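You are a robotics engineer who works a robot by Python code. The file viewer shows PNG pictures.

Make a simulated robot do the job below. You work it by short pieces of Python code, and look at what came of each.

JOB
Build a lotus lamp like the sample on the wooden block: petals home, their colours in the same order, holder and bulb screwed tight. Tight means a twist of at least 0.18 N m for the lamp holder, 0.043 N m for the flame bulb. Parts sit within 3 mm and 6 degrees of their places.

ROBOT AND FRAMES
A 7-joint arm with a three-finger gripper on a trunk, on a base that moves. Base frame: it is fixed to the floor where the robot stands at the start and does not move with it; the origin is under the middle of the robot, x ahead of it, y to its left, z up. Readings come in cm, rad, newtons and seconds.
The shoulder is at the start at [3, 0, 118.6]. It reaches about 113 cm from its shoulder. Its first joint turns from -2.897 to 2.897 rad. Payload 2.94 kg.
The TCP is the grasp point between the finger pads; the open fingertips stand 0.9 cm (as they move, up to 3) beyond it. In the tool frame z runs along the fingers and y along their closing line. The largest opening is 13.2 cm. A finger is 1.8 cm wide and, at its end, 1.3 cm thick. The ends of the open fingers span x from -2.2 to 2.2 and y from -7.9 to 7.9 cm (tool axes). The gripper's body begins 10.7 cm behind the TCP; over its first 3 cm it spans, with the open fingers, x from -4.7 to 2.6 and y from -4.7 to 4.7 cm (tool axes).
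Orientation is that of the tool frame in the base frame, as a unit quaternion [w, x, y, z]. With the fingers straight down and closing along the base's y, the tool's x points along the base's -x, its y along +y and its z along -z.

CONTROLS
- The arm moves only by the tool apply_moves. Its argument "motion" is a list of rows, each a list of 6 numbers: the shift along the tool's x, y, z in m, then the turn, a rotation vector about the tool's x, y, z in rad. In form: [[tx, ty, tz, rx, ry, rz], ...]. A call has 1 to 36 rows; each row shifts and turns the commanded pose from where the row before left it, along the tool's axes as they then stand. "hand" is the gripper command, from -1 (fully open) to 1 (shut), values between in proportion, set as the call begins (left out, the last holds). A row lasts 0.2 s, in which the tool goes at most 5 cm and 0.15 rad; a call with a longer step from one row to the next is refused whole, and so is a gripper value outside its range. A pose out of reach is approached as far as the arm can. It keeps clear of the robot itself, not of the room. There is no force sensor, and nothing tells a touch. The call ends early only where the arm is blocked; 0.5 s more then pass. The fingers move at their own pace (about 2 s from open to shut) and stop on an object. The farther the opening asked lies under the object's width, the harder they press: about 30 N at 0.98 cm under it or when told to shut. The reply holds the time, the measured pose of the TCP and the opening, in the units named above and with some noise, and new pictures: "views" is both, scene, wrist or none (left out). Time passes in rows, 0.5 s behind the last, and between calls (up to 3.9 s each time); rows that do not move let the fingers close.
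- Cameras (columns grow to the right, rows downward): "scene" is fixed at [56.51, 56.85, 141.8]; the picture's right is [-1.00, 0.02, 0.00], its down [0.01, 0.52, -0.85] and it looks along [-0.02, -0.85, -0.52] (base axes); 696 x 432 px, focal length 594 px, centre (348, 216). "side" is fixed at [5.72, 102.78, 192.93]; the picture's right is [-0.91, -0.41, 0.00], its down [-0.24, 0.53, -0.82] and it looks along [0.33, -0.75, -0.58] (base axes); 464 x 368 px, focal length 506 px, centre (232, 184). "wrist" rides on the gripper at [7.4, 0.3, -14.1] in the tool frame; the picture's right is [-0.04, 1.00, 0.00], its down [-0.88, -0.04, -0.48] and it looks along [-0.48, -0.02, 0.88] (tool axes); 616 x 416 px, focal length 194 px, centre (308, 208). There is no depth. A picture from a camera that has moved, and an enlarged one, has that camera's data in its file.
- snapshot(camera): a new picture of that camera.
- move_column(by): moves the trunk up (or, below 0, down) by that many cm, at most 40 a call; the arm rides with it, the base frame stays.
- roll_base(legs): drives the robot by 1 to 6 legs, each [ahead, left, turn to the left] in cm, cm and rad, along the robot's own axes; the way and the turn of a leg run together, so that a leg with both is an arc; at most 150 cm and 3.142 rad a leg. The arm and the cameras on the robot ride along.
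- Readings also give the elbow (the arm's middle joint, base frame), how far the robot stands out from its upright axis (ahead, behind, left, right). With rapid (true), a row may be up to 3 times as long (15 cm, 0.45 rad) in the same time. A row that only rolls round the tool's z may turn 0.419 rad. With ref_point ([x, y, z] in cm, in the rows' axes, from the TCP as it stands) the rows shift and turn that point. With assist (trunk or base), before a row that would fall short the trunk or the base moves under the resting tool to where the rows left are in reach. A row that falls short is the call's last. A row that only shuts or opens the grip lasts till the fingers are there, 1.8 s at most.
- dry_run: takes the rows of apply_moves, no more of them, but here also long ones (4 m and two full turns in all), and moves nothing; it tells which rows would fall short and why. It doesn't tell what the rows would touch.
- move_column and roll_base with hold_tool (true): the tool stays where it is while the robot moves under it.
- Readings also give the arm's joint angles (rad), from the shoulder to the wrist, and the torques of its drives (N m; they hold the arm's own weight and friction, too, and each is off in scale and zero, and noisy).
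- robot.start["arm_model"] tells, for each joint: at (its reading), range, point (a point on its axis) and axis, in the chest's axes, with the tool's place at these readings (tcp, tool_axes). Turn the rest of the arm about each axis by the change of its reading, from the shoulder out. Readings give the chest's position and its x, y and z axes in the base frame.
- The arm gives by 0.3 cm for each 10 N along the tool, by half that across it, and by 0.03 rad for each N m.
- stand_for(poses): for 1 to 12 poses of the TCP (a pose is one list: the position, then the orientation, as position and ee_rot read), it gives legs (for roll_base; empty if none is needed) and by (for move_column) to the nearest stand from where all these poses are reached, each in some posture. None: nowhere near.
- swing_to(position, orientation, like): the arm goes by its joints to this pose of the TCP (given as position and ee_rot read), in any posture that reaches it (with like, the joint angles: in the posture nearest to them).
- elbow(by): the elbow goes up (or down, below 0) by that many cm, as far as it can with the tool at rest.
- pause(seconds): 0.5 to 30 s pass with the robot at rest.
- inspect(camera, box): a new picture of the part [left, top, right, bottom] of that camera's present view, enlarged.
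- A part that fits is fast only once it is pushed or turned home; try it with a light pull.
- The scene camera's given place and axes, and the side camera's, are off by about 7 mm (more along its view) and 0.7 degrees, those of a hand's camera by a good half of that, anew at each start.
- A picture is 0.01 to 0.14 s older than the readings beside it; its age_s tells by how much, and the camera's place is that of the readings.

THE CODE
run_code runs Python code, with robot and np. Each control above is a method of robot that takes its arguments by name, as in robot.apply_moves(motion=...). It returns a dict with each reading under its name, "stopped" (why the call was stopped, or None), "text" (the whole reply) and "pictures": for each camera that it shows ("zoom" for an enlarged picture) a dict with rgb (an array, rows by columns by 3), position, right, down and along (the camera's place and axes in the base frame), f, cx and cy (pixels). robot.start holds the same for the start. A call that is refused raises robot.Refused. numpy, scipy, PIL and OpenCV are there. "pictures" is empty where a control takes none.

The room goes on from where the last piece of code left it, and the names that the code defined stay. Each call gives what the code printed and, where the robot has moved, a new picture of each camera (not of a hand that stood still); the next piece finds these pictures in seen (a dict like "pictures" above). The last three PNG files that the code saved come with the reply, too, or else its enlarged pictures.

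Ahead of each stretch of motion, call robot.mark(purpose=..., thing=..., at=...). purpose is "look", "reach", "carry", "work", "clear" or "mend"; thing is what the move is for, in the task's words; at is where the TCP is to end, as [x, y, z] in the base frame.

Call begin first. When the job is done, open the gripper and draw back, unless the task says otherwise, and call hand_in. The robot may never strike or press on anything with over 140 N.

Request:
begin()

```text
The code runs in /workdir/runs/start0.
time: 0.0
position: [25.89, -39.05, 107.79]
ee_rot: [-0.002, 0.0, 1.0, 0.001]
finger_gap: 13.19
joint angles: [1.042, -0.082, 0.529, 1.862, 0.0, 0.833, -1.044]
joint torques: [0.16, -17.04, -16.23, -10.87, 0.02, 0.15, -0.08]
elbow: [8.83, -9.97, 159.09]
trunk travel left (down, up): [-25.0, 29.0]
robot x, y, heading: [0.36, -0.14, 0.001]
stands out: [32.1, 27.0, 27.1, 47.8]
chest position: [0.3, -0.22, 118.51]
chest axes: [[1.0, 0.0, -0.002], [0.0, 1.0, 0.0015], [0.002, -0.0015, 1.0]]
at 0 s; pictures: scene, wrist, side
```

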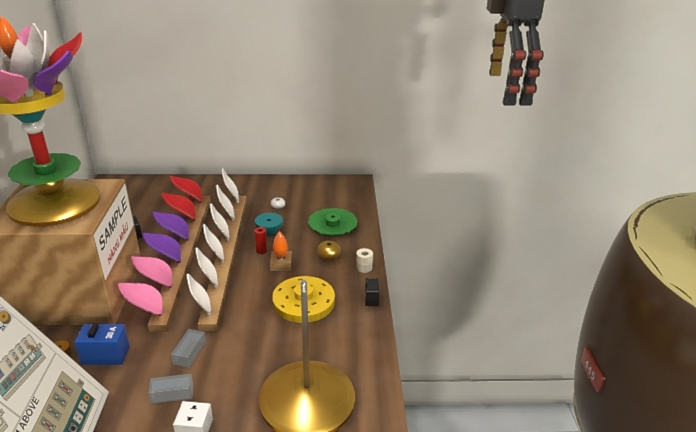

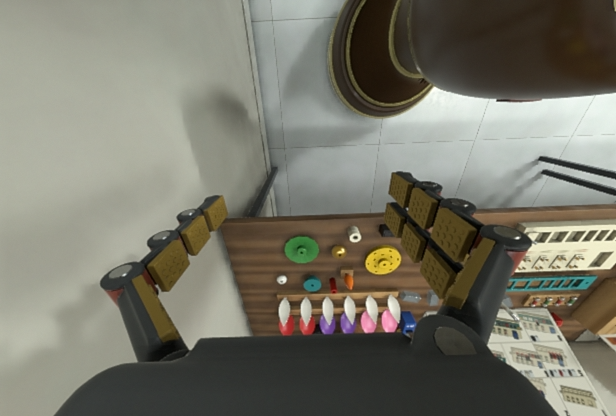

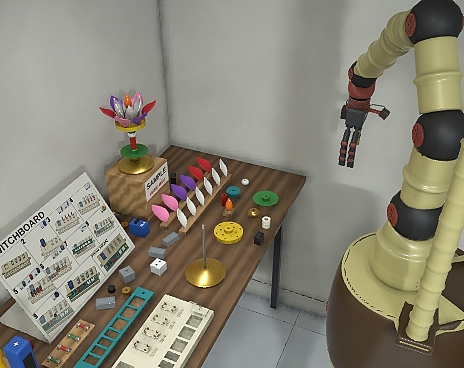

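```python
import json
print({k:(v if k!='pictures' else None) for k,v in robot.start.items()})
for k,p in robot.start['pictures'].items():
    print(k,{a:b for a,b in p.items() if a!='rgb'})
from PIL import Image
def save(p,name,scale=1):
    im=Image.fromarray(p['rgb'])
    if scale!=1: im=im.resize((int(im.width*scale),int(im.height*scale)),Image.LANCZOS)
    im.save(name)
r=robot.inspect(camera='scene',box=[0,10,130,230]); 
z=r['pictures']['zoom']; print(z['rgb'].shape,{a:b for a,b in z.items() if a!='rgb'}); save(z,'a.png')
r=robot.inspect(camera='scene',box=[230,180,400,330]); save(r['pictures']['zoom'],'b.png')
r=robot.inspect(camera='side',box=[90,80,180,190]); save(r['pictures']['zoom'],'c.png')
```

```text
{'stopped': None, 'text': 'time: 0.0\nposition: [25.89, -39.05, 107.79]\nee_rot: [-0.002, 0.0, 1.0, 0.001]\nfinger_gap: 13.19\njoint angles: [1.042, -0.082, 0.529, 1.862, 0.0, 0.833, -1.044]\njoint torques: [0.16, -17.04, -16.23, -10.87, 0.02, 0.15, -0.08]\nelbow: [8.83, -9.97, 159.09]\ntrunk travel left (down, up): [-25.0, 29.0]\nrobot x, y, heading: [0.36, -0.14, 0.001]\nstands out: [32.1, 27.0, 27.1, 47.8]\nchest position: [0.3, -0.22, 118.51]\nchest axes: [[1.0, 0.0, -0.002], [0.0, 1.0, 0.0015], [0.002, -0.0015, 1.0]]', 'time': 0.0, 'position': [25.89, -39.05, 107.79], 'ee_rot': [-0.002, 0.0, 1.0, 0.001], 'finger_gap': 13.19, 'joint angles': [1.042, -0.082, 0.529, 1.862, 0.0, 0.833, -1.044], 'joint torques': [0.16, -17.04, -16.23, -10.87, 0.02, 0.15, -0.08], 'elbow': [8.83, -9.97, 159.09], 'trunk travel left (down, up)': [-25.0, 29.0], 'robot x, y, heading': [0.36, -0.14, 0.001], 'stands out': [32.1, 27.0, 27.1, 47.8], 'chest position': [0.3, -0.22, 118.51], 'chest axes': [[1.0, 0.0, -0.002], [0.0, 1.0, 0.0015], [0.002, -0.0015, 1.0]], 'pictures': None, 'arm_model':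 {'at': [1.04249, -0.08255, 0.52796, 1.86192, 0.0007, 0.83339, -1.04283], 'range': [[-2.86234, 2.86234], [-1.46608, 2.05949], [-0.45379, 1.65806], [0.03491, 2.56563], [-2.86234, 2.86234], [-2.00713, 2.00713], [-3.00197, 3.00197]], 'point': [[2.8, 0.15, -17.69], [2.77, 0.18, 0.11], [1.79, 1.81, 22.39], [8.5, -9.72, 40.81], [14.86, -20.6, 35.05], [25.38, -38.58, 16.24], [25.4, -38.6, 9.24]], 'axis': [[0.002, -0.0015, -1.0], [0.8636, 0.5041, 0.0009], [0.8636, 0.5041, 0.0009], [0.8636, 0.5041, 0.0009], [0.3748, -0.6408, -0.67], [0.8638, 0.5038, 0.0014], [0.0028, -0.0021, -1.0]], 'slides': [False, False, False, False, False, False, False], 'tcp': [25.45, -38.64, -10.56], 'tool_axes': [[-1.0, 0.0, -0.0028], [0.0, 1.0, -0.0021], [0.0028, -0.0021, -1.0]]}}
scene {'position': array([ 56.51,  56.85, 141.8 ]), 'right': array([-0.9998,  0.0203,  0.    ]), 'down': array([ 0.0106,  0.5229, -0.8523]), 'along': array([-0.0173, -0.8521, -0.523 ]), 'f': 593.5, 'cx': 348.0, 'cy': 216.0, 'age_s': 0.036}
wrist {'position': array([ 18.56, -38.64, 121.57]), 'right': array([0.0431, 0.9991, 0.002 ]), 'down': array([ 0.8801, -0.039 ,  0.4733]), 'along': array([ 0.4729, -0.0187, -0.881 ]), 'f': 193.6, 'cx': 308.0, 'cy': 208.0, 'age_s': 0.024}
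side {'position': array([  5.72, 102.78, 192.93]), 'right': array([-0.9125, -0.4091,  0.    ]), 'down': array([-0.2356,  0.5256, -0.8175]), 'along': array([ 0.3344, -0.7459, -0.576 ]), 'f': 505.5, 'cx': 232.0, 'cy': 184.0, 'age_s': 0.029}
(432, 696, 3) {'position': array([ 56.51,  56.85, 141.8 ]), 'right': array([-0.9998,  0.0203,  0.    ]), 'down': array([ 0.0106,  0.5229, -0.8523]), 'along': array([-0.0173, -0.8521, -0.523 ]), 'f': 1165.3, 'cx': 683.3, 'cy': 404.5, 'age_s': 0.036}
at 0 s; pictures: a.png, b.png, c.png
```

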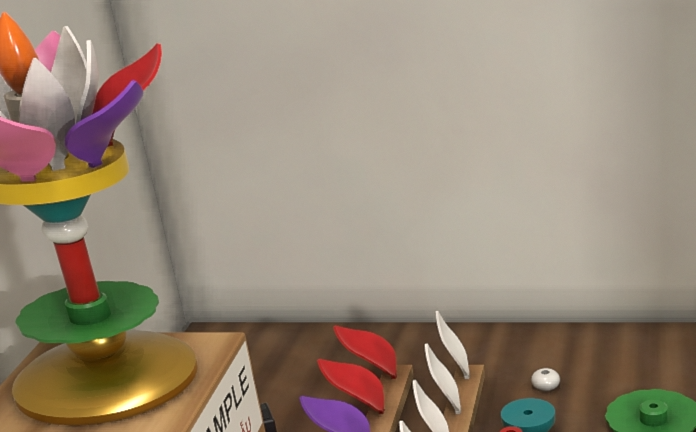

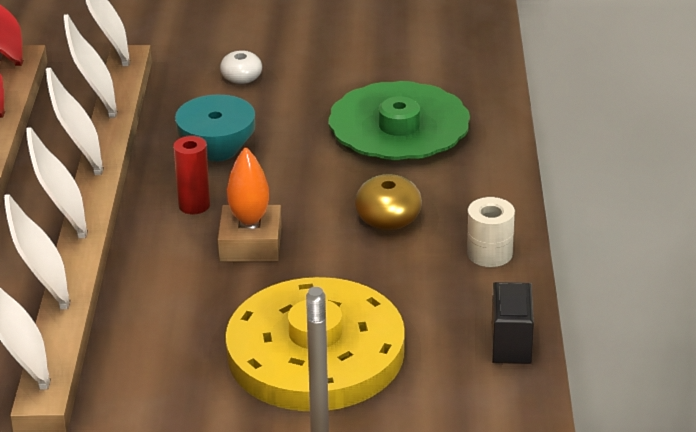

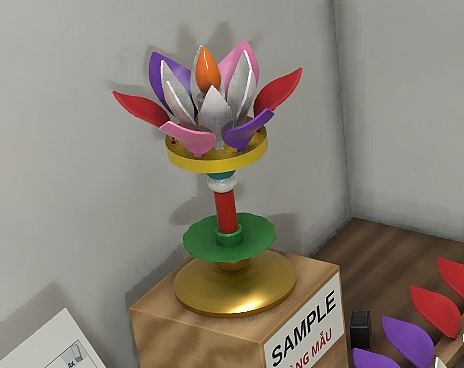

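```python
def zoom(cam,box,name=None,scale=1):
    r=robot.inspect(camera=cam,box=box); z=r['pictures']['zoom']
    if name: save(z,name,scale)
    return z
zA=zoom('side',[95,85,172,146],'a.png',2)
zB=zoom('scene',[0,15,116,115],'b.png',1.5)
zC=zoom('scene',[0,100,116,230],'c.png',1.5)
for z in (zA,zB,zC): print(z['rgb'].shape,z['f'],z['cx'],z['cy'])
```

```text
(368, 464, 3) 3046.3 825.6 596.8
(432, 696, 3) 2563.7 1503.4 868.3
(432, 696, 3) 1972.1 1156.4 385.5
at 0 s; pictures: a.png, b.png, c.png
```

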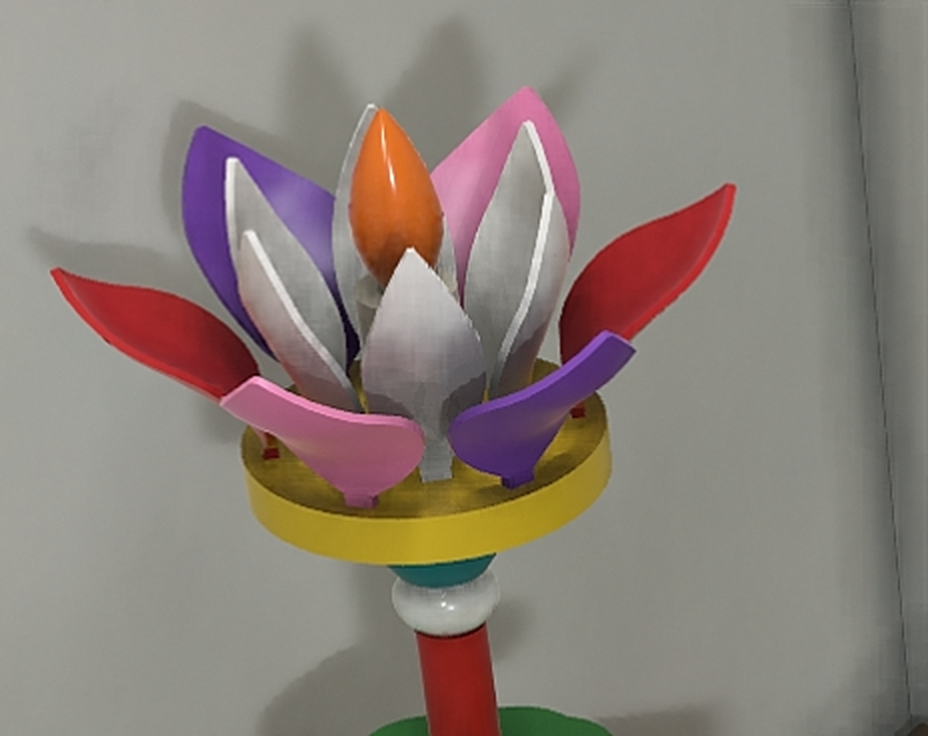

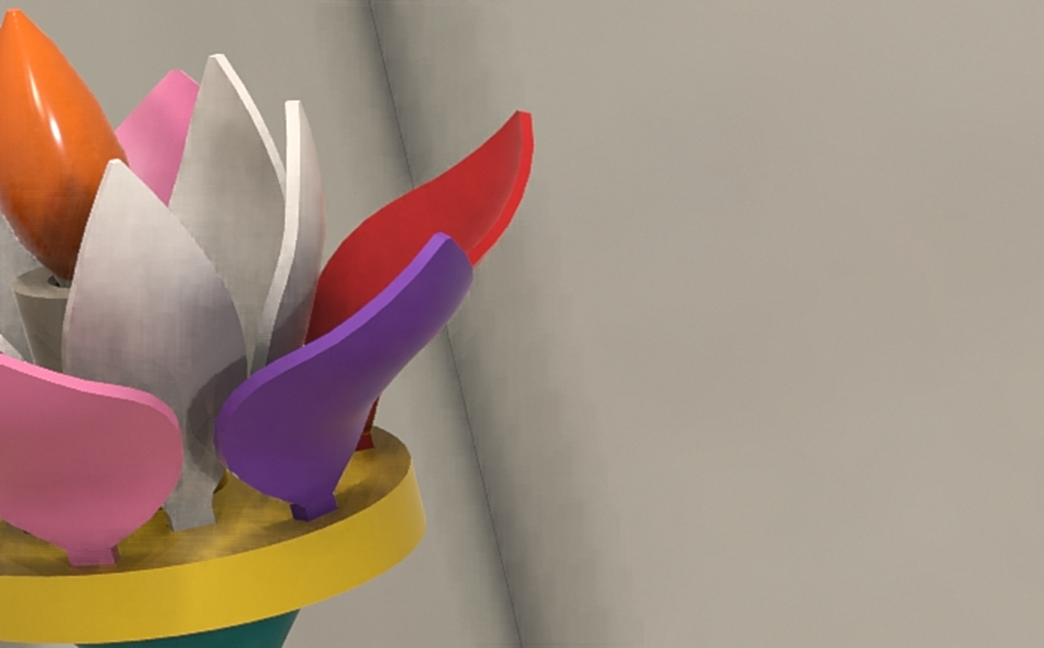

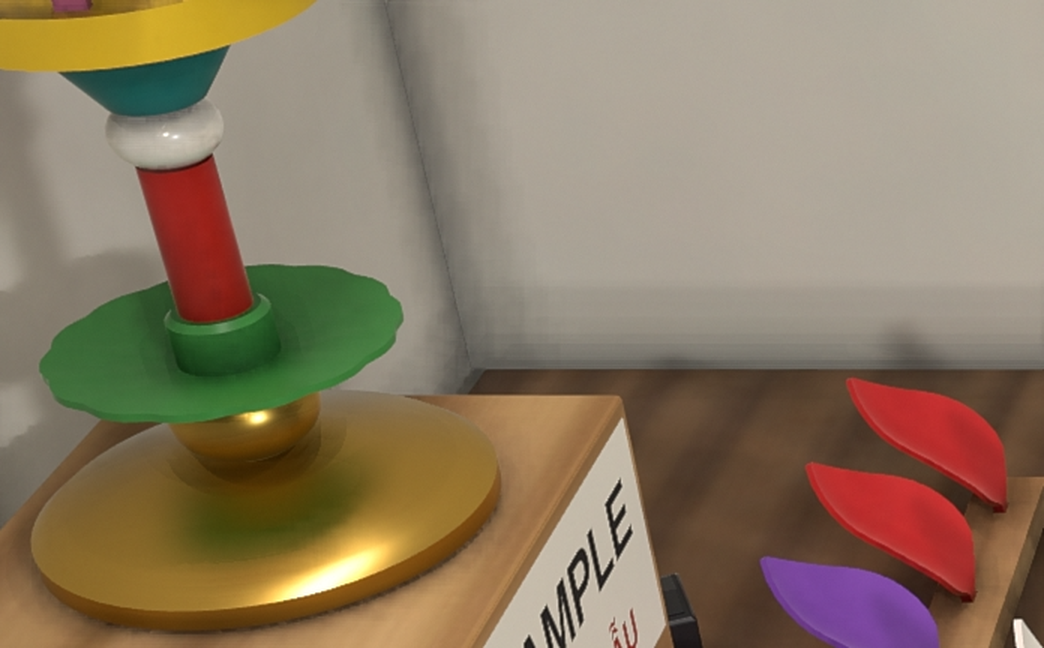

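```python
zD=zoom('scene',[250,262,366,334],'a.png',1.5)
zE=zoom('scene',[110,165,260,335],'b.png',1.5)
zF=zoom('side',[150,150,290,260],'c.png',2.3)
for z in (zD,zE,zF): print(z['rgb'].shape,z['f'],z['cx'],z['cy'])
```

```text
(432, 696, 3) 3560.7 588.0 -276.0
(432, 696, 3) 1508.1 762.2 129.6
(368, 464, 3) 1675.5 271.8 114.4
at 0 s; pictures: a.png, b.png, c.png
```

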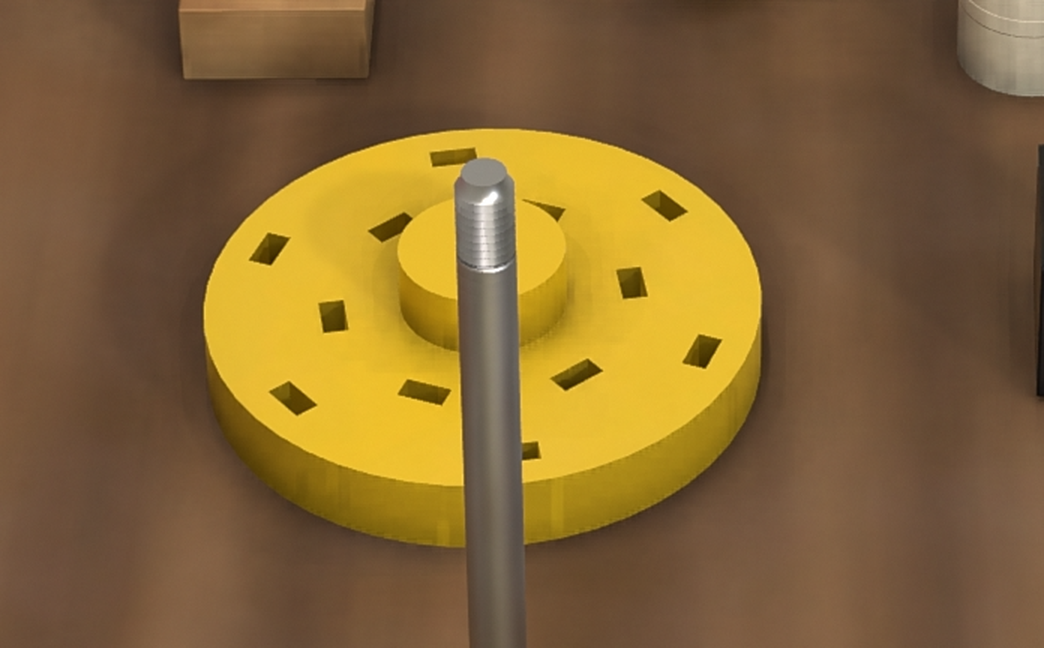

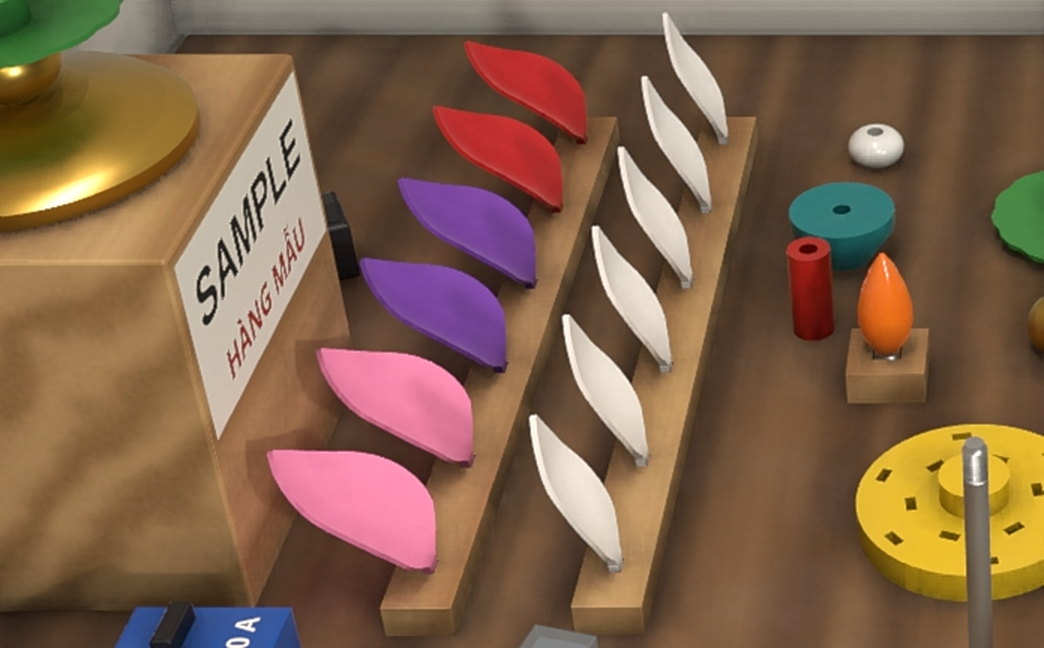

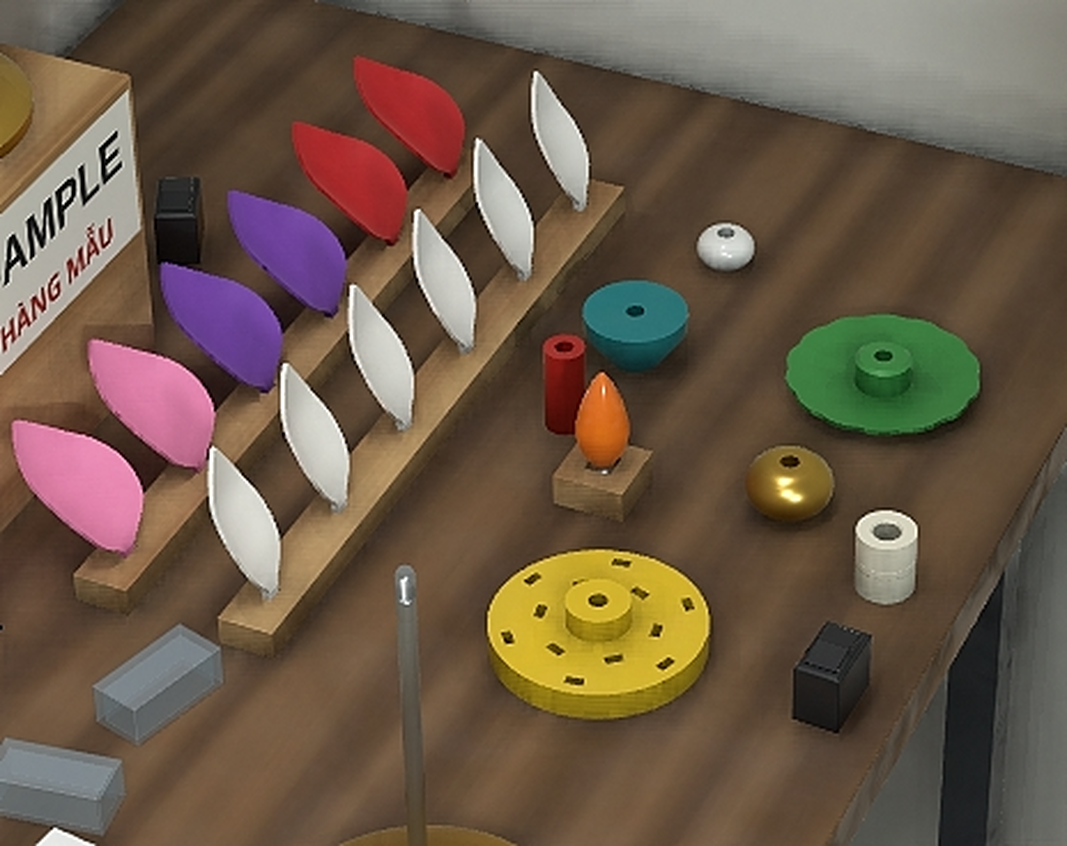

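```python
import time, cv2, pickle
from PIL import ImageDraw
from scipy.spatial.transform import Rotation as Rot
from scipy.optimize import least_squares
SZ={'scene':(696,432),'side':(464,368),'wrist':(616,416)}
F0={k:robot.start['pictures'][k]['f'] for k in SZ}
def mosaic(cam,box,S=6):
    """hi-res picture: returns dict with rgb, and origin (in native px) + scale"""
    W,H=SZ[cam]; w,h=W/S,H/S
    l,t,r,b=box
    out=np.zeros((int(round((b-t)*S)),int(round((r-l)*S)),3),np.uint8)
    nx=int(np.ceil((r-l)/(w-2))); ny=int(np.ceil((b-t)/(h-2)))
    if r-l<=w: nx=1
    if b-t<=h: ny=1
    xs=np.linspace(l,max(l,r-w),nx); ys=np.linspace(t,max(t,b-h),ny)
    for y in ys:
        for x in xs:
            x0=min(max(x,0),W-w); y0=min(max(y,0),H-h)
            z=robot.inspect(camera=cam,box=[float(x0),float(y0),float(x0+w),float(y0+h)])['pictures']['zoom']
            s=z['f']/F0[cam]
            # native u = W/2+(uz-cx)/s ; out = (u-l)*S
            k=S/s
            M=np.array([[k,0,(W/2-l)*S-z['cx']*k+0.5*k-0.5],[0,k,(H/2-t)*S-z['cy']*k+0.5*k-0.5]])
            im=cv2.warpAffine(z['rgb'],M,(out.shape[1],out.shape[0]),flags=cv2.INTER_LINEAR,borderMode=cv2.BORDER_REPLICATE)
            m=cv2.warpAffine(np.ones(z['rgb'].shape[:2],np.uint8),M,(out.shape[1],out.shape[0]),flags=cv2.INTER_NEAREST)>0
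            out[m]=im[m]
    d={k:z[k] for k in ('position','right','down','along')}
    d.update(rgb=out,l=l,t=t,S=S,cam=cam,f=F0[cam]*S,cx=(W/2-l)*S,cy=(H/2-t)*S)
    return d
def show(m,box=None,name='a.png',out=1000,step=None,pts=None,lines=None,grid=True):
    """box in native px; tick labels in native px"""
    S=m['S']; 
    if box is None: box=[m['l'],m['t'],m['l']+m['rgb'].shape[1]/S,m['t']+m['rgb'].shape[0]/S]
    l,t,r,b=box
    k=out/max(r-l,b-t)
    M=np.array([[k/S,0,(m['l']-l)*k+0.5*k/S-0.5],[0,k/S,(m['t']-t)*k+0.5*k/S-0.5]])
    src=m['rgb']
    if k/S<0.7: src=cv2.GaussianBlur(src,(0,0),0.4*S/k)
    im=Image.fromarray(cv2.warpAffine(src,M,(int((r-l)*k),int((b-t)*k)),flags=cv2.INTER_CUBIC))
    d=ImageDraw.Draw(im)
    if grid:
        if step is None:
            step=[s for s in (1,2,5,10,20,50,100) if s*k>=45][0]
        for x in np.arange(np.ceil(l/step)*step,r,step):
            d.line([( (x-l)*k,0),((x-l)*k,8)],fill=(0,255,255)); d.text(((x-l)*k+2,8),str(int(x)),fill=(0,255,255))
        for y in np.arange(np.ceil(t/step)*step,b,step):
            d.line([(0,(y-t)*k),(8,(y-t)*k)],fill=(0,255,255)); d.text((10,(y-t)*k-5),str(int(y)),fill=(0,255,255))
    if pts is not None:
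        for p in pts:
            x,y=(p[0]-l)*k-.5,(p[1]-t)*k-.5
            d.line([(x-4,y),(x+4,y)],fill=(0,255,0)); d.line([(x,y-4),(x,y+4)],fill=(0,255,0))
    if lines is not None:
        for L in lines:
            d.line([((p[0]-l)*k-.5,(p[1]-t)*k-.5) for p in L],fill=(0,255,255))
    im.save(name)
    return k
t0=time.time()
mS=mosaic('scene',[0,10,420,432]); print(time.time()-t0)
mD=mosaic('side',[90,80,310,300]); print(time.time()-t0)
print(show(mS,[240,185,390,335],'a.png',1200))
print(show(mD,[170,160,290,280],'b.png',1200))
print(show(mS,[240,270,390,432],'c.png',972))
```

```text
20.13817000389099
24.736969709396362
8.0
10.0
6.0
at 0 s; pictures: a.png, b.png, c.png
```

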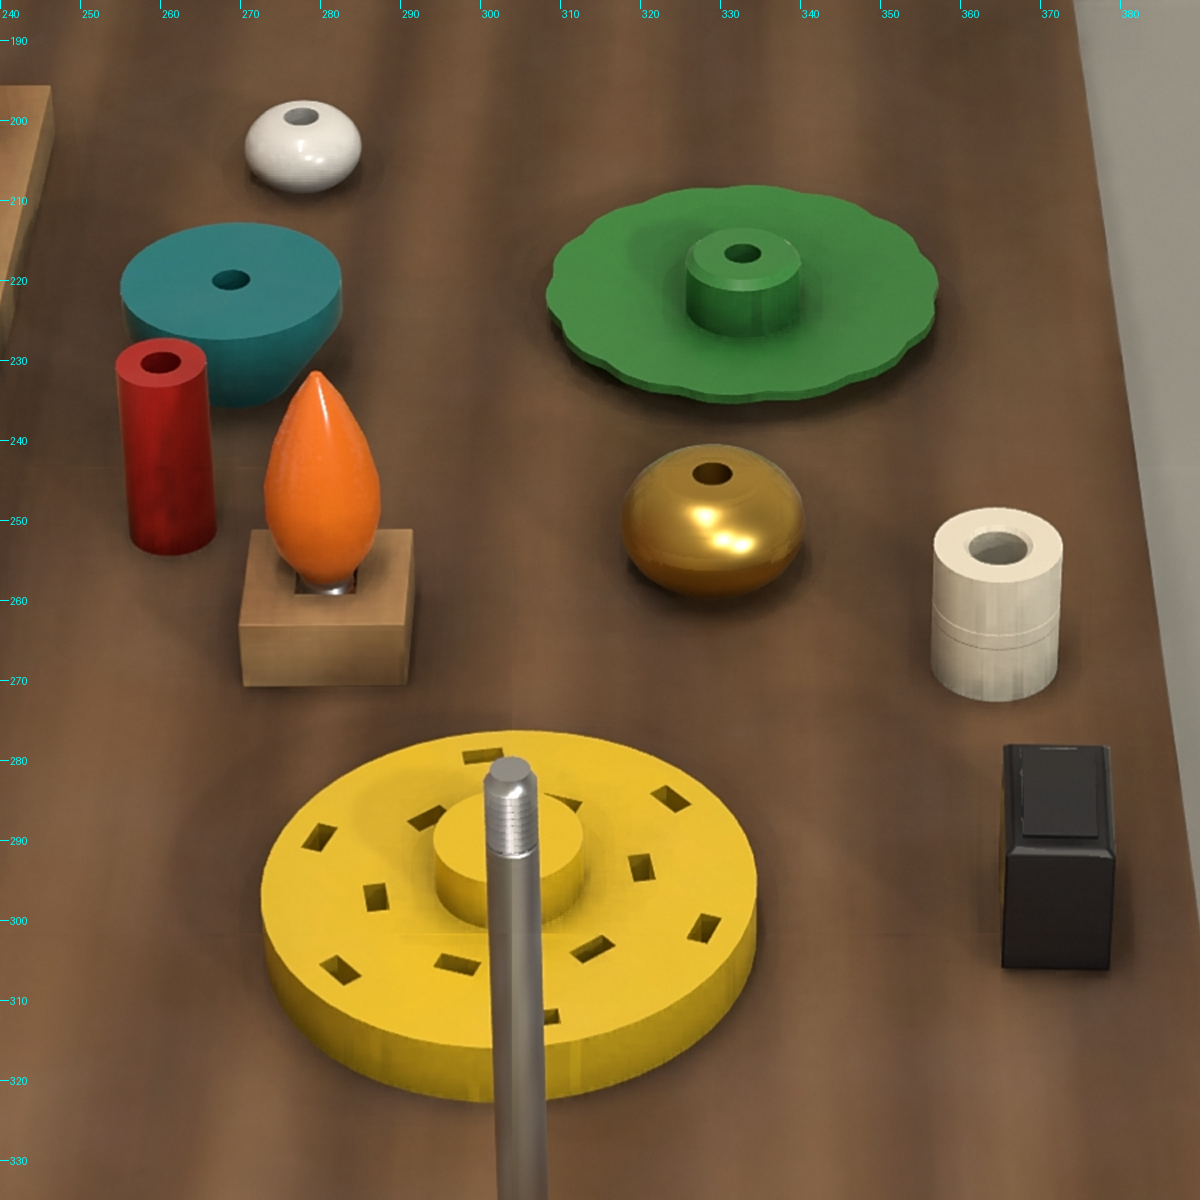

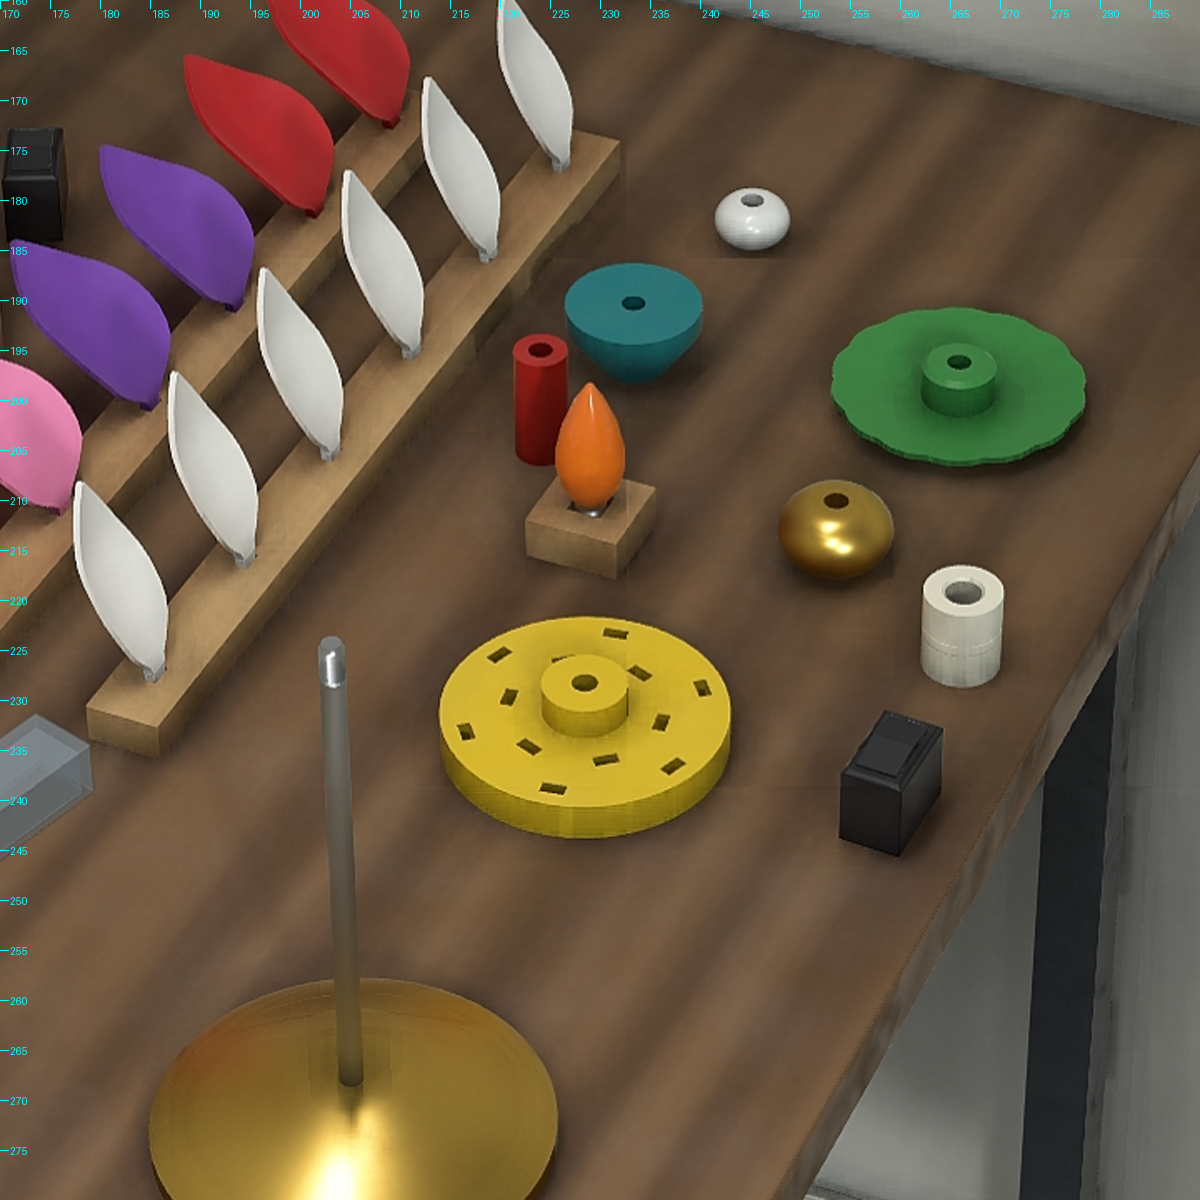

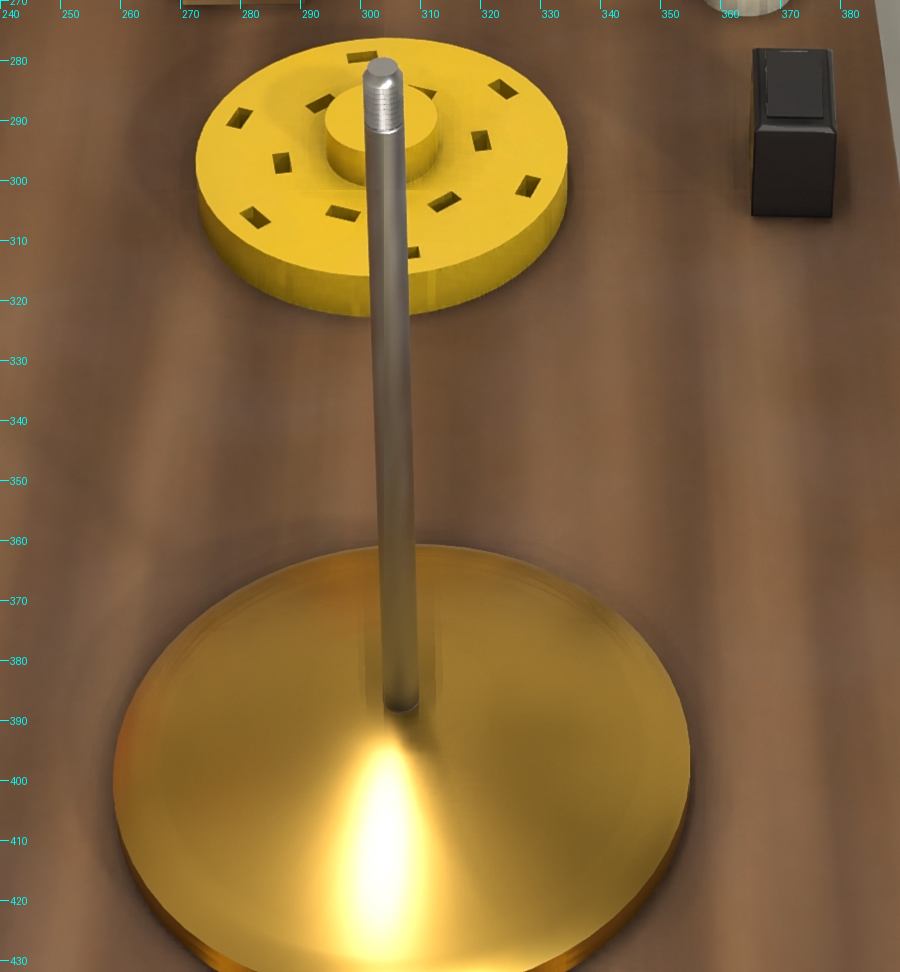

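```python
mW=mosaic('wrist',[90,160,540,345])
print(show(mW,[270,215,420,345],'a.png',1200))
mS2=mosaic('scene',[470,0,560,115]); mD2=mosaic('side',[325,55,400,175])
print(show(mS2,None,'b.png',920)); print(show(mD2,None,'c.png',960))
```

```text
8.0
8.0
8.0
at 0 s; pictures: a.png, b.png, c.png
```

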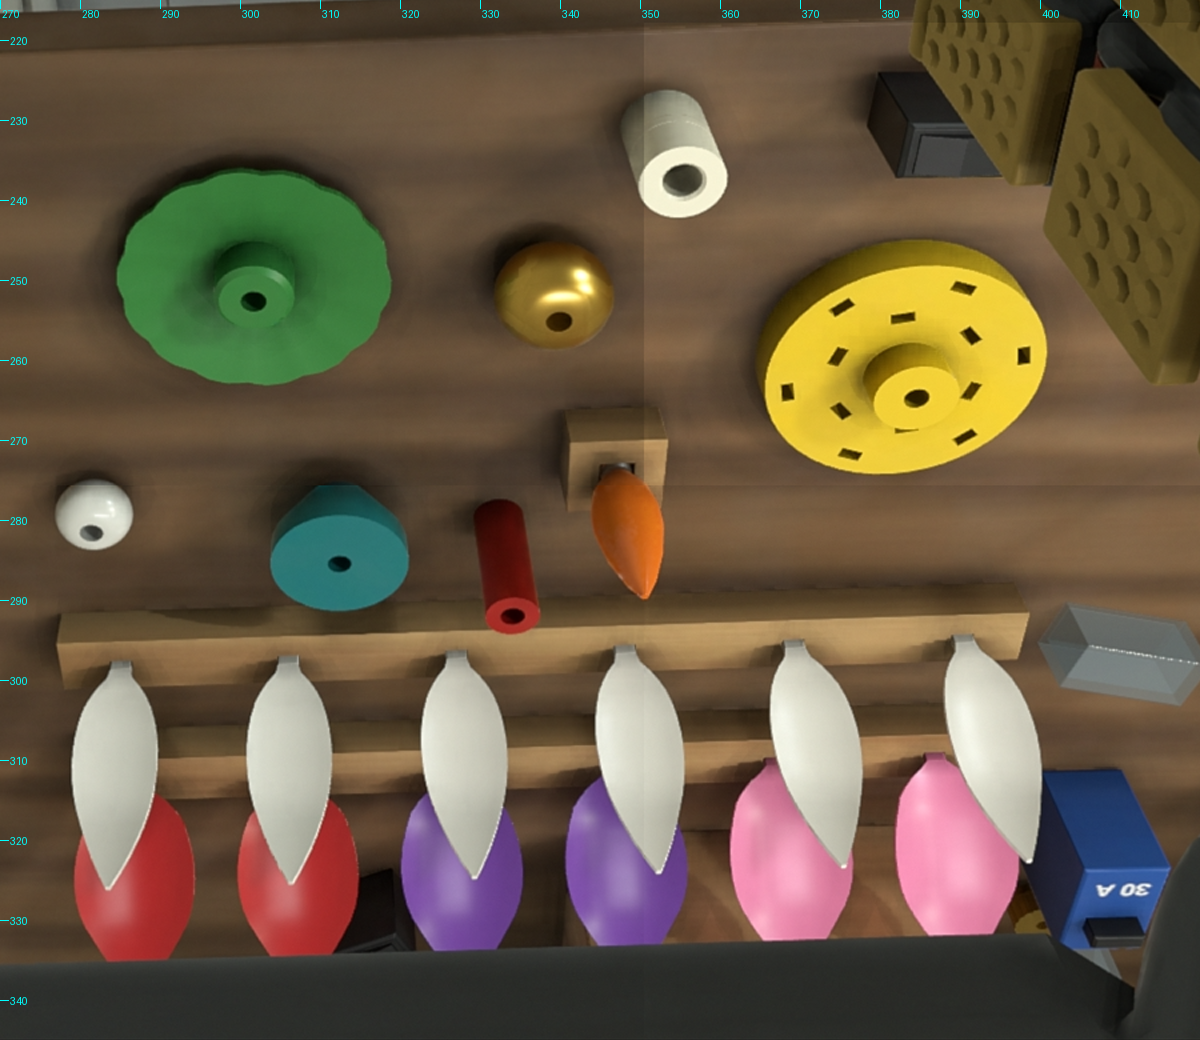

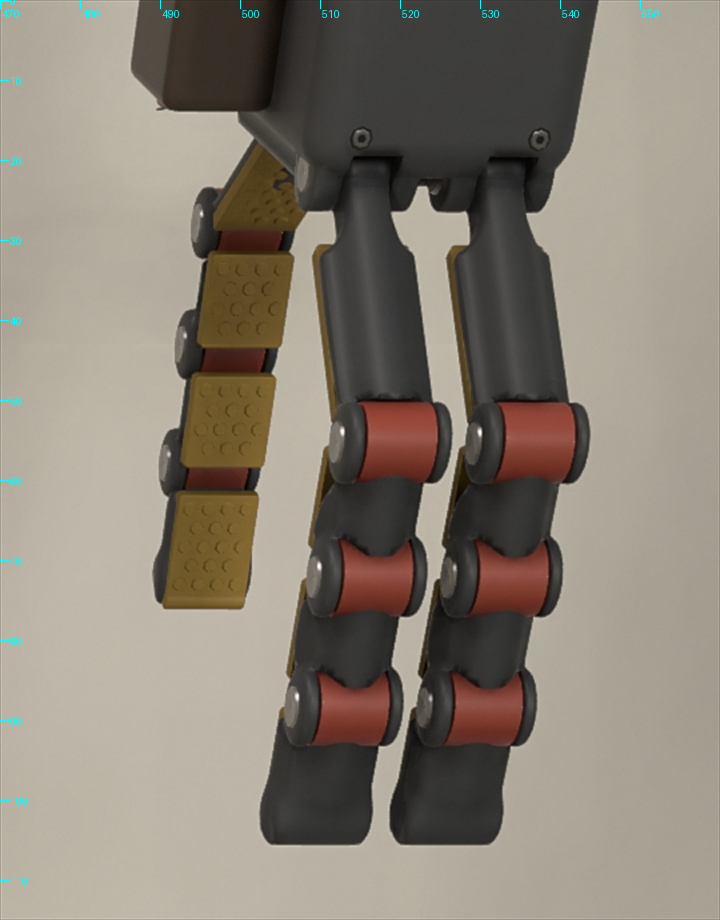

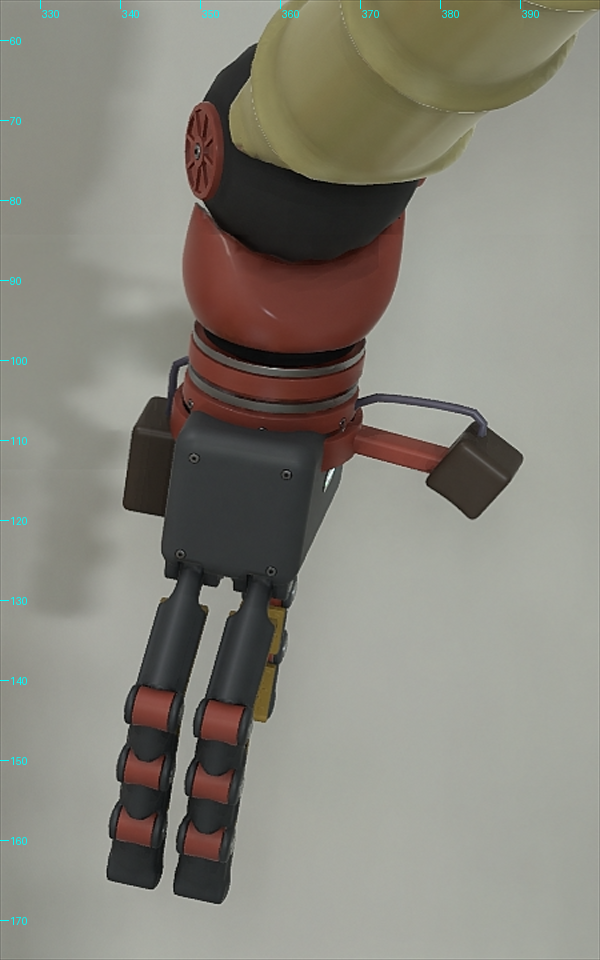

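```python
def S_(x,y): return np.array([240+(x+.5)/8,185+(y+.5)/8])
def D_(x,y): return np.array([170+(x+.5)/10,160+(y+.5)/10])
def W_(x,y): return np.array([270+(x+.5)/8,215+(y+.5)/8])
obs={
 'white':dict(scene=S_(301,116.5),side=D_(752.5,200),wrist=W_(91,532.5)),
 'teal':dict(scene=S_(231,280),side=D_(633.5,302.5),wrist=W_(339.5,563.5)),
 'red':dict(scene=S_(160.5,362),side=D_(540.5,350),wrist=W_(512.5,615.5)),
 'bulb':dict(scene=S_(316,374),side=D_(590,385),wrist=W_(644.5,595)),
 'green':dict(scene=S_(742.5,253),side=D_(959,362),wrist=W_(253.5,301)),
 'gold':dict(scene=S_(712.5,473.5),side=D_(836,500.5),wrist=W_(559,321)),
 'holder':dict(scene=S_(998,544.5),side=D_(963.5,591),wrist=W_(683,181)),
 'yel':dict(side=D_(584.5,682.5),wrist=W_(916.5,398)),
 'rod':dict(scene=S_(510,768.5),side=D_(331.5,642)),
 'o0':dict(scene=S_(483,755),side=D_(615.5,633.5),wrist=W_(787,392)),
 'o1':dict(scene=S_(670.5,798.5),side=D_(702,688),wrist=W_(842,306.5)),
 'o2':dict(scene=S_(704,928),side=D_(673,766),wrist=W_(963,288)),
 'o3':dict(side=D_(553,789),wrist=W_(1023.5,355)),
 'o4':dict(scene=S_(340,970),side=D_(465.5,732),wrist=W_(964.5,437)),
 'o5':dict(scene=S_(319.5,837),side=D_(498.5,654.5),wrist=W_(850,454)),
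 'i1':dict(scene=S_(641,867.5),side=D_(661,722),wrist=W_(902.5,317.5)),
 'i2':dict(scene=S_(592.5,948.5),side=D_(606,760),wrist=W_(970.5,335.5)),
 'i3':dict(scene=S_(457.5,964.5),side=D_(529,747),wrist=W_(971,391)),
 'i4':dict(scene=S_(376,897),side=D_(509,697)),
 'blk1':dict(scene=S_(410,624),side=D_(618,541),wrist=W_(667,439)),
 'blk2':dict(scene=S_(413,529),side=D_(655,487),wrist=W_(568,441)),
 'blk3':dict(scene=S_(407,684),side=D_(618,578),wrist=W_(659,407)),
 'rack1':dict(scene=S_(51,86),side=D_(619,142),wrist=W_(57,645)),
 'rack2':dict(side=D_(159,727),wrist=W_(1028,613)),
 'scr1':dict(scene=np.array([470+362/8,138.5/8]),side=np.array([325+180.5/8,55+554.5/8])),
 'scr2':dict(scene=np.array([470+540/8,139.5/8]),side=np.array([325+272/8,55+571.5/8])),
}
def camR(p): 
    R=np.array([p['right'],p['down'],p['along']]).T
    U,_,V=np.linalg.svd(R); return U@V
P0=robot.start['pictures']
class Cam:
    def __init__(s,name,pos,R): s.name=name; s.pos=np.array(pos,float); s.R=R; s.f=F0[name]; s.c=np.array(SZ[name])/2
    def proj(s,X):
        q=(np.asarray(X,float)-s.pos)@s.R
        return s.c+s.f*q[...,:2]/q[...,2:3]
    def ray(s,uv):
        uv=np.asarray(uv,float)
        d=np.concatenate([(uv-s.c)/s.f,np.ones(uv.shape[:-1]+(1,))],-1)@s.R.T
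        return d/np.linalg.norm(d,axis=-1,keepdims=True)
    def onz(s,uv,z):
        d=s.ray(uv); return s.pos+d*((z-s.pos[2])/d[...,2:3])
    def adj(s,p): return Cam(s.name,s.pos+p[:3],s.R@Rot.from_rotvec(p[3:6]).as_matrix())
C0={k:Cam(k,P0[k]['position'],camR(P0[k])) for k in SZ}
def tri(lst):
    A=np.zeros((3,3)); b=np.zeros(3)
    for c,uv in lst:
        d=c.ray(uv); M=np.eye(3)-np.outer(d,d); A+=M; b+=M@c.pos
    X=np.linalg.solve(A,b)
    return least_squares(lambda X:np.concatenate([c.proj(X)-uv for c,uv in lst]),X).x
names=list(obs); X0=np.array([tri([(C0[c],uv) for c,uv in obs[n].items()]) for n in names])
cn=['scene','side','wrist']
def res(v):
    C={c:C0[c].adj(v[6*i:6*i+6]) for i,c in enumerate(cn)}
    X=v[18:].reshape(-1,3); r=[]
    for n,x in zip(names,X):
        for c,uv in obs[n].items(): r+=list((C[c].proj(x)-uv)/0.1)
    for i,s in enumerate((1,1,.6)):
        r+=list(v[6*i:6*i+3]/(0.5*s))+list(v[6*i+3:6*i+6]/(0.008*s))
    zs=np.array([X[names.index(n),2] for n in names if n[0] in 'oi']); r+=list((zs-zs.mean())/0.02)
    a,b=X[names.index('scr1')],X[names.index('scr2')]
    r.append(((a[0]+b[0])/2-25.87)/0.08)
    return np.array(r)
sol=least_squares(res,np.r_[np.zeros(18),X0.ravel()])
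np.set_printoptions(precision=3,suppress=True,linewidth=150)
print(sol.cost,sol.x[:18].reshape(3,6))
CC={c:C0[c].adj(sol.x[6*i:6*i+6]) for i,c in enumerate(cn)}
XP=dict(zip(names,sol.x[18:].reshape(-1,3)))
for n in names: print(n,XP[n],[np.round(CC[c].proj(XP[n])-uv,2).tolist() for c,uv in obs[n].items()])
```

```text
21.29631464686054 [[-0.314  0.069 -0.287 -0.005  0.018 -0.004]
 [-0.538  0.068 -0.08   0.002  0.005  0.009]
 [ 0.337 -0.049  0.132  0.003  0.002  0.003]]
white [ 66.34  -48.781  79.933] [[0.03, 0.01], [-0.03, 0.02], [-0.02, 0.03]]
teal [ 67.319 -39.312  80.953] [[0.02, -0.01], [-0.02, 0.04], [-0.02, 0.02]]
red [ 68.287 -32.969  82.766] [[0.04, 0.05], [-0.03, -0.03], [-0.03, 0.06]]
bulb [ 64.417 -28.781  85.168] [[0.02, 0.03], [-0.02, -0.03], [-0.02, 0.03]]
green [ 55.099 -41.855  80.029] [[-0.01, 0.01], [0.01, -0.04], [0.01, -0.02]]
gold [ 55.898 -31.332  80.736] [[-0.02, -0.01], [0.04, 0.0], [0.01, -0.01]]
holder [ 49.677 -27.638  81.327] [[0.01, 0.03], [0.0, -0.05], [-0.0, 0.02]]
yel [ 60.101 -18.489  80.753] [[0.0, 0.0], [-0.0, 0.0]]
rod [58.986  1.864 98.399] [[-0.0, -0.01], [-0.0, 0.02]]
o0 [ 60.786 -22.678  79.541] [[0.01, 0.02], [-0.01, -0.03], [-0.01, 0.0]]
o1 [ 56.833 -21.145  79.54 ] [[0.02, 0.03], [0.02, -0.0], [-0.02, 0.07]]
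o2 [ 56.16  -16.988  79.539] [[-0.01, -0.01], [-0.0, -0.01], [0.01, -0.03]]
o3 [ 59.42  -14.314  79.535] [[0.01, -0.02], [0.02, 0.01]]
o4 [ 63.381 -15.823  79.54 ] [[-0.0, 0.03], [0.03, -0.05], [0.0, 0.0]]
o5 [ 64.052 -19.998  79.544] [[-0.0, 0.03], [0.04, 0.01], [-0.02, 0.03]]
i1 [ 57.435 -18.924  79.534] [[0.01, -0.02], [-0.01, 0.01], [0.02, 0.02]]
i2 [ 58.385 -16.385  79.541] [[0.01, 0.03], [-0.01, -0.05], [-0.01, -0.0]]
i3 [ 61.06  -15.948  79.543] [[-0.0, 0.01], [-0.01, -0.02], [-0.01, -0.02]]
i4 [ 62.788 -18.071  79.539] [[0.01, 0.0], [-0.02, -0.01]]
blk1 [ 62.539 -26.982  79.857] [[-0.13, -0.18], [0.07, 0.26], [0.07, -0.14]]
blk2 [ 62.635 -30.635  79.765] [[-0.04, 0.02], [0.15, 0.03], [0.01, 0.06]]
blk3 [ 62.632 -26.964  78.211] [[0.06, -0.06], [-0.17, 0.1], [-0.04, 0.0]]
rack1 [ 72.988 -50.908  79.658] [[-0.01, -0.0], [-0.01, -0.1], [0.03, -0.08]]
rack2 [ 73.125 -11.809  79.628] [[-0.03, -0.06], [0.01, -0.06]]
scr1 [ 27.582 -34.296 120.037] [[-0.0, -0.01], [0.0, 0.01]]
scr2 [ 24.154 -34.358 120.02 ] [[-0.0, -0.0], [-0.0, 0.0]]
at 0 s; pictures: none, as the robot has not moved
```

```python
print(show(mS,[110,245,235,335],'a.png',1250))
print(show(mD,[145,185,220,240],'b.png',1200))
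print(show(mS,[140,160,255,265],'c.png',1150))
```

```text
10.0
16.0
10.0
at 0 s; pictures: a.png, b.png, c.png
```

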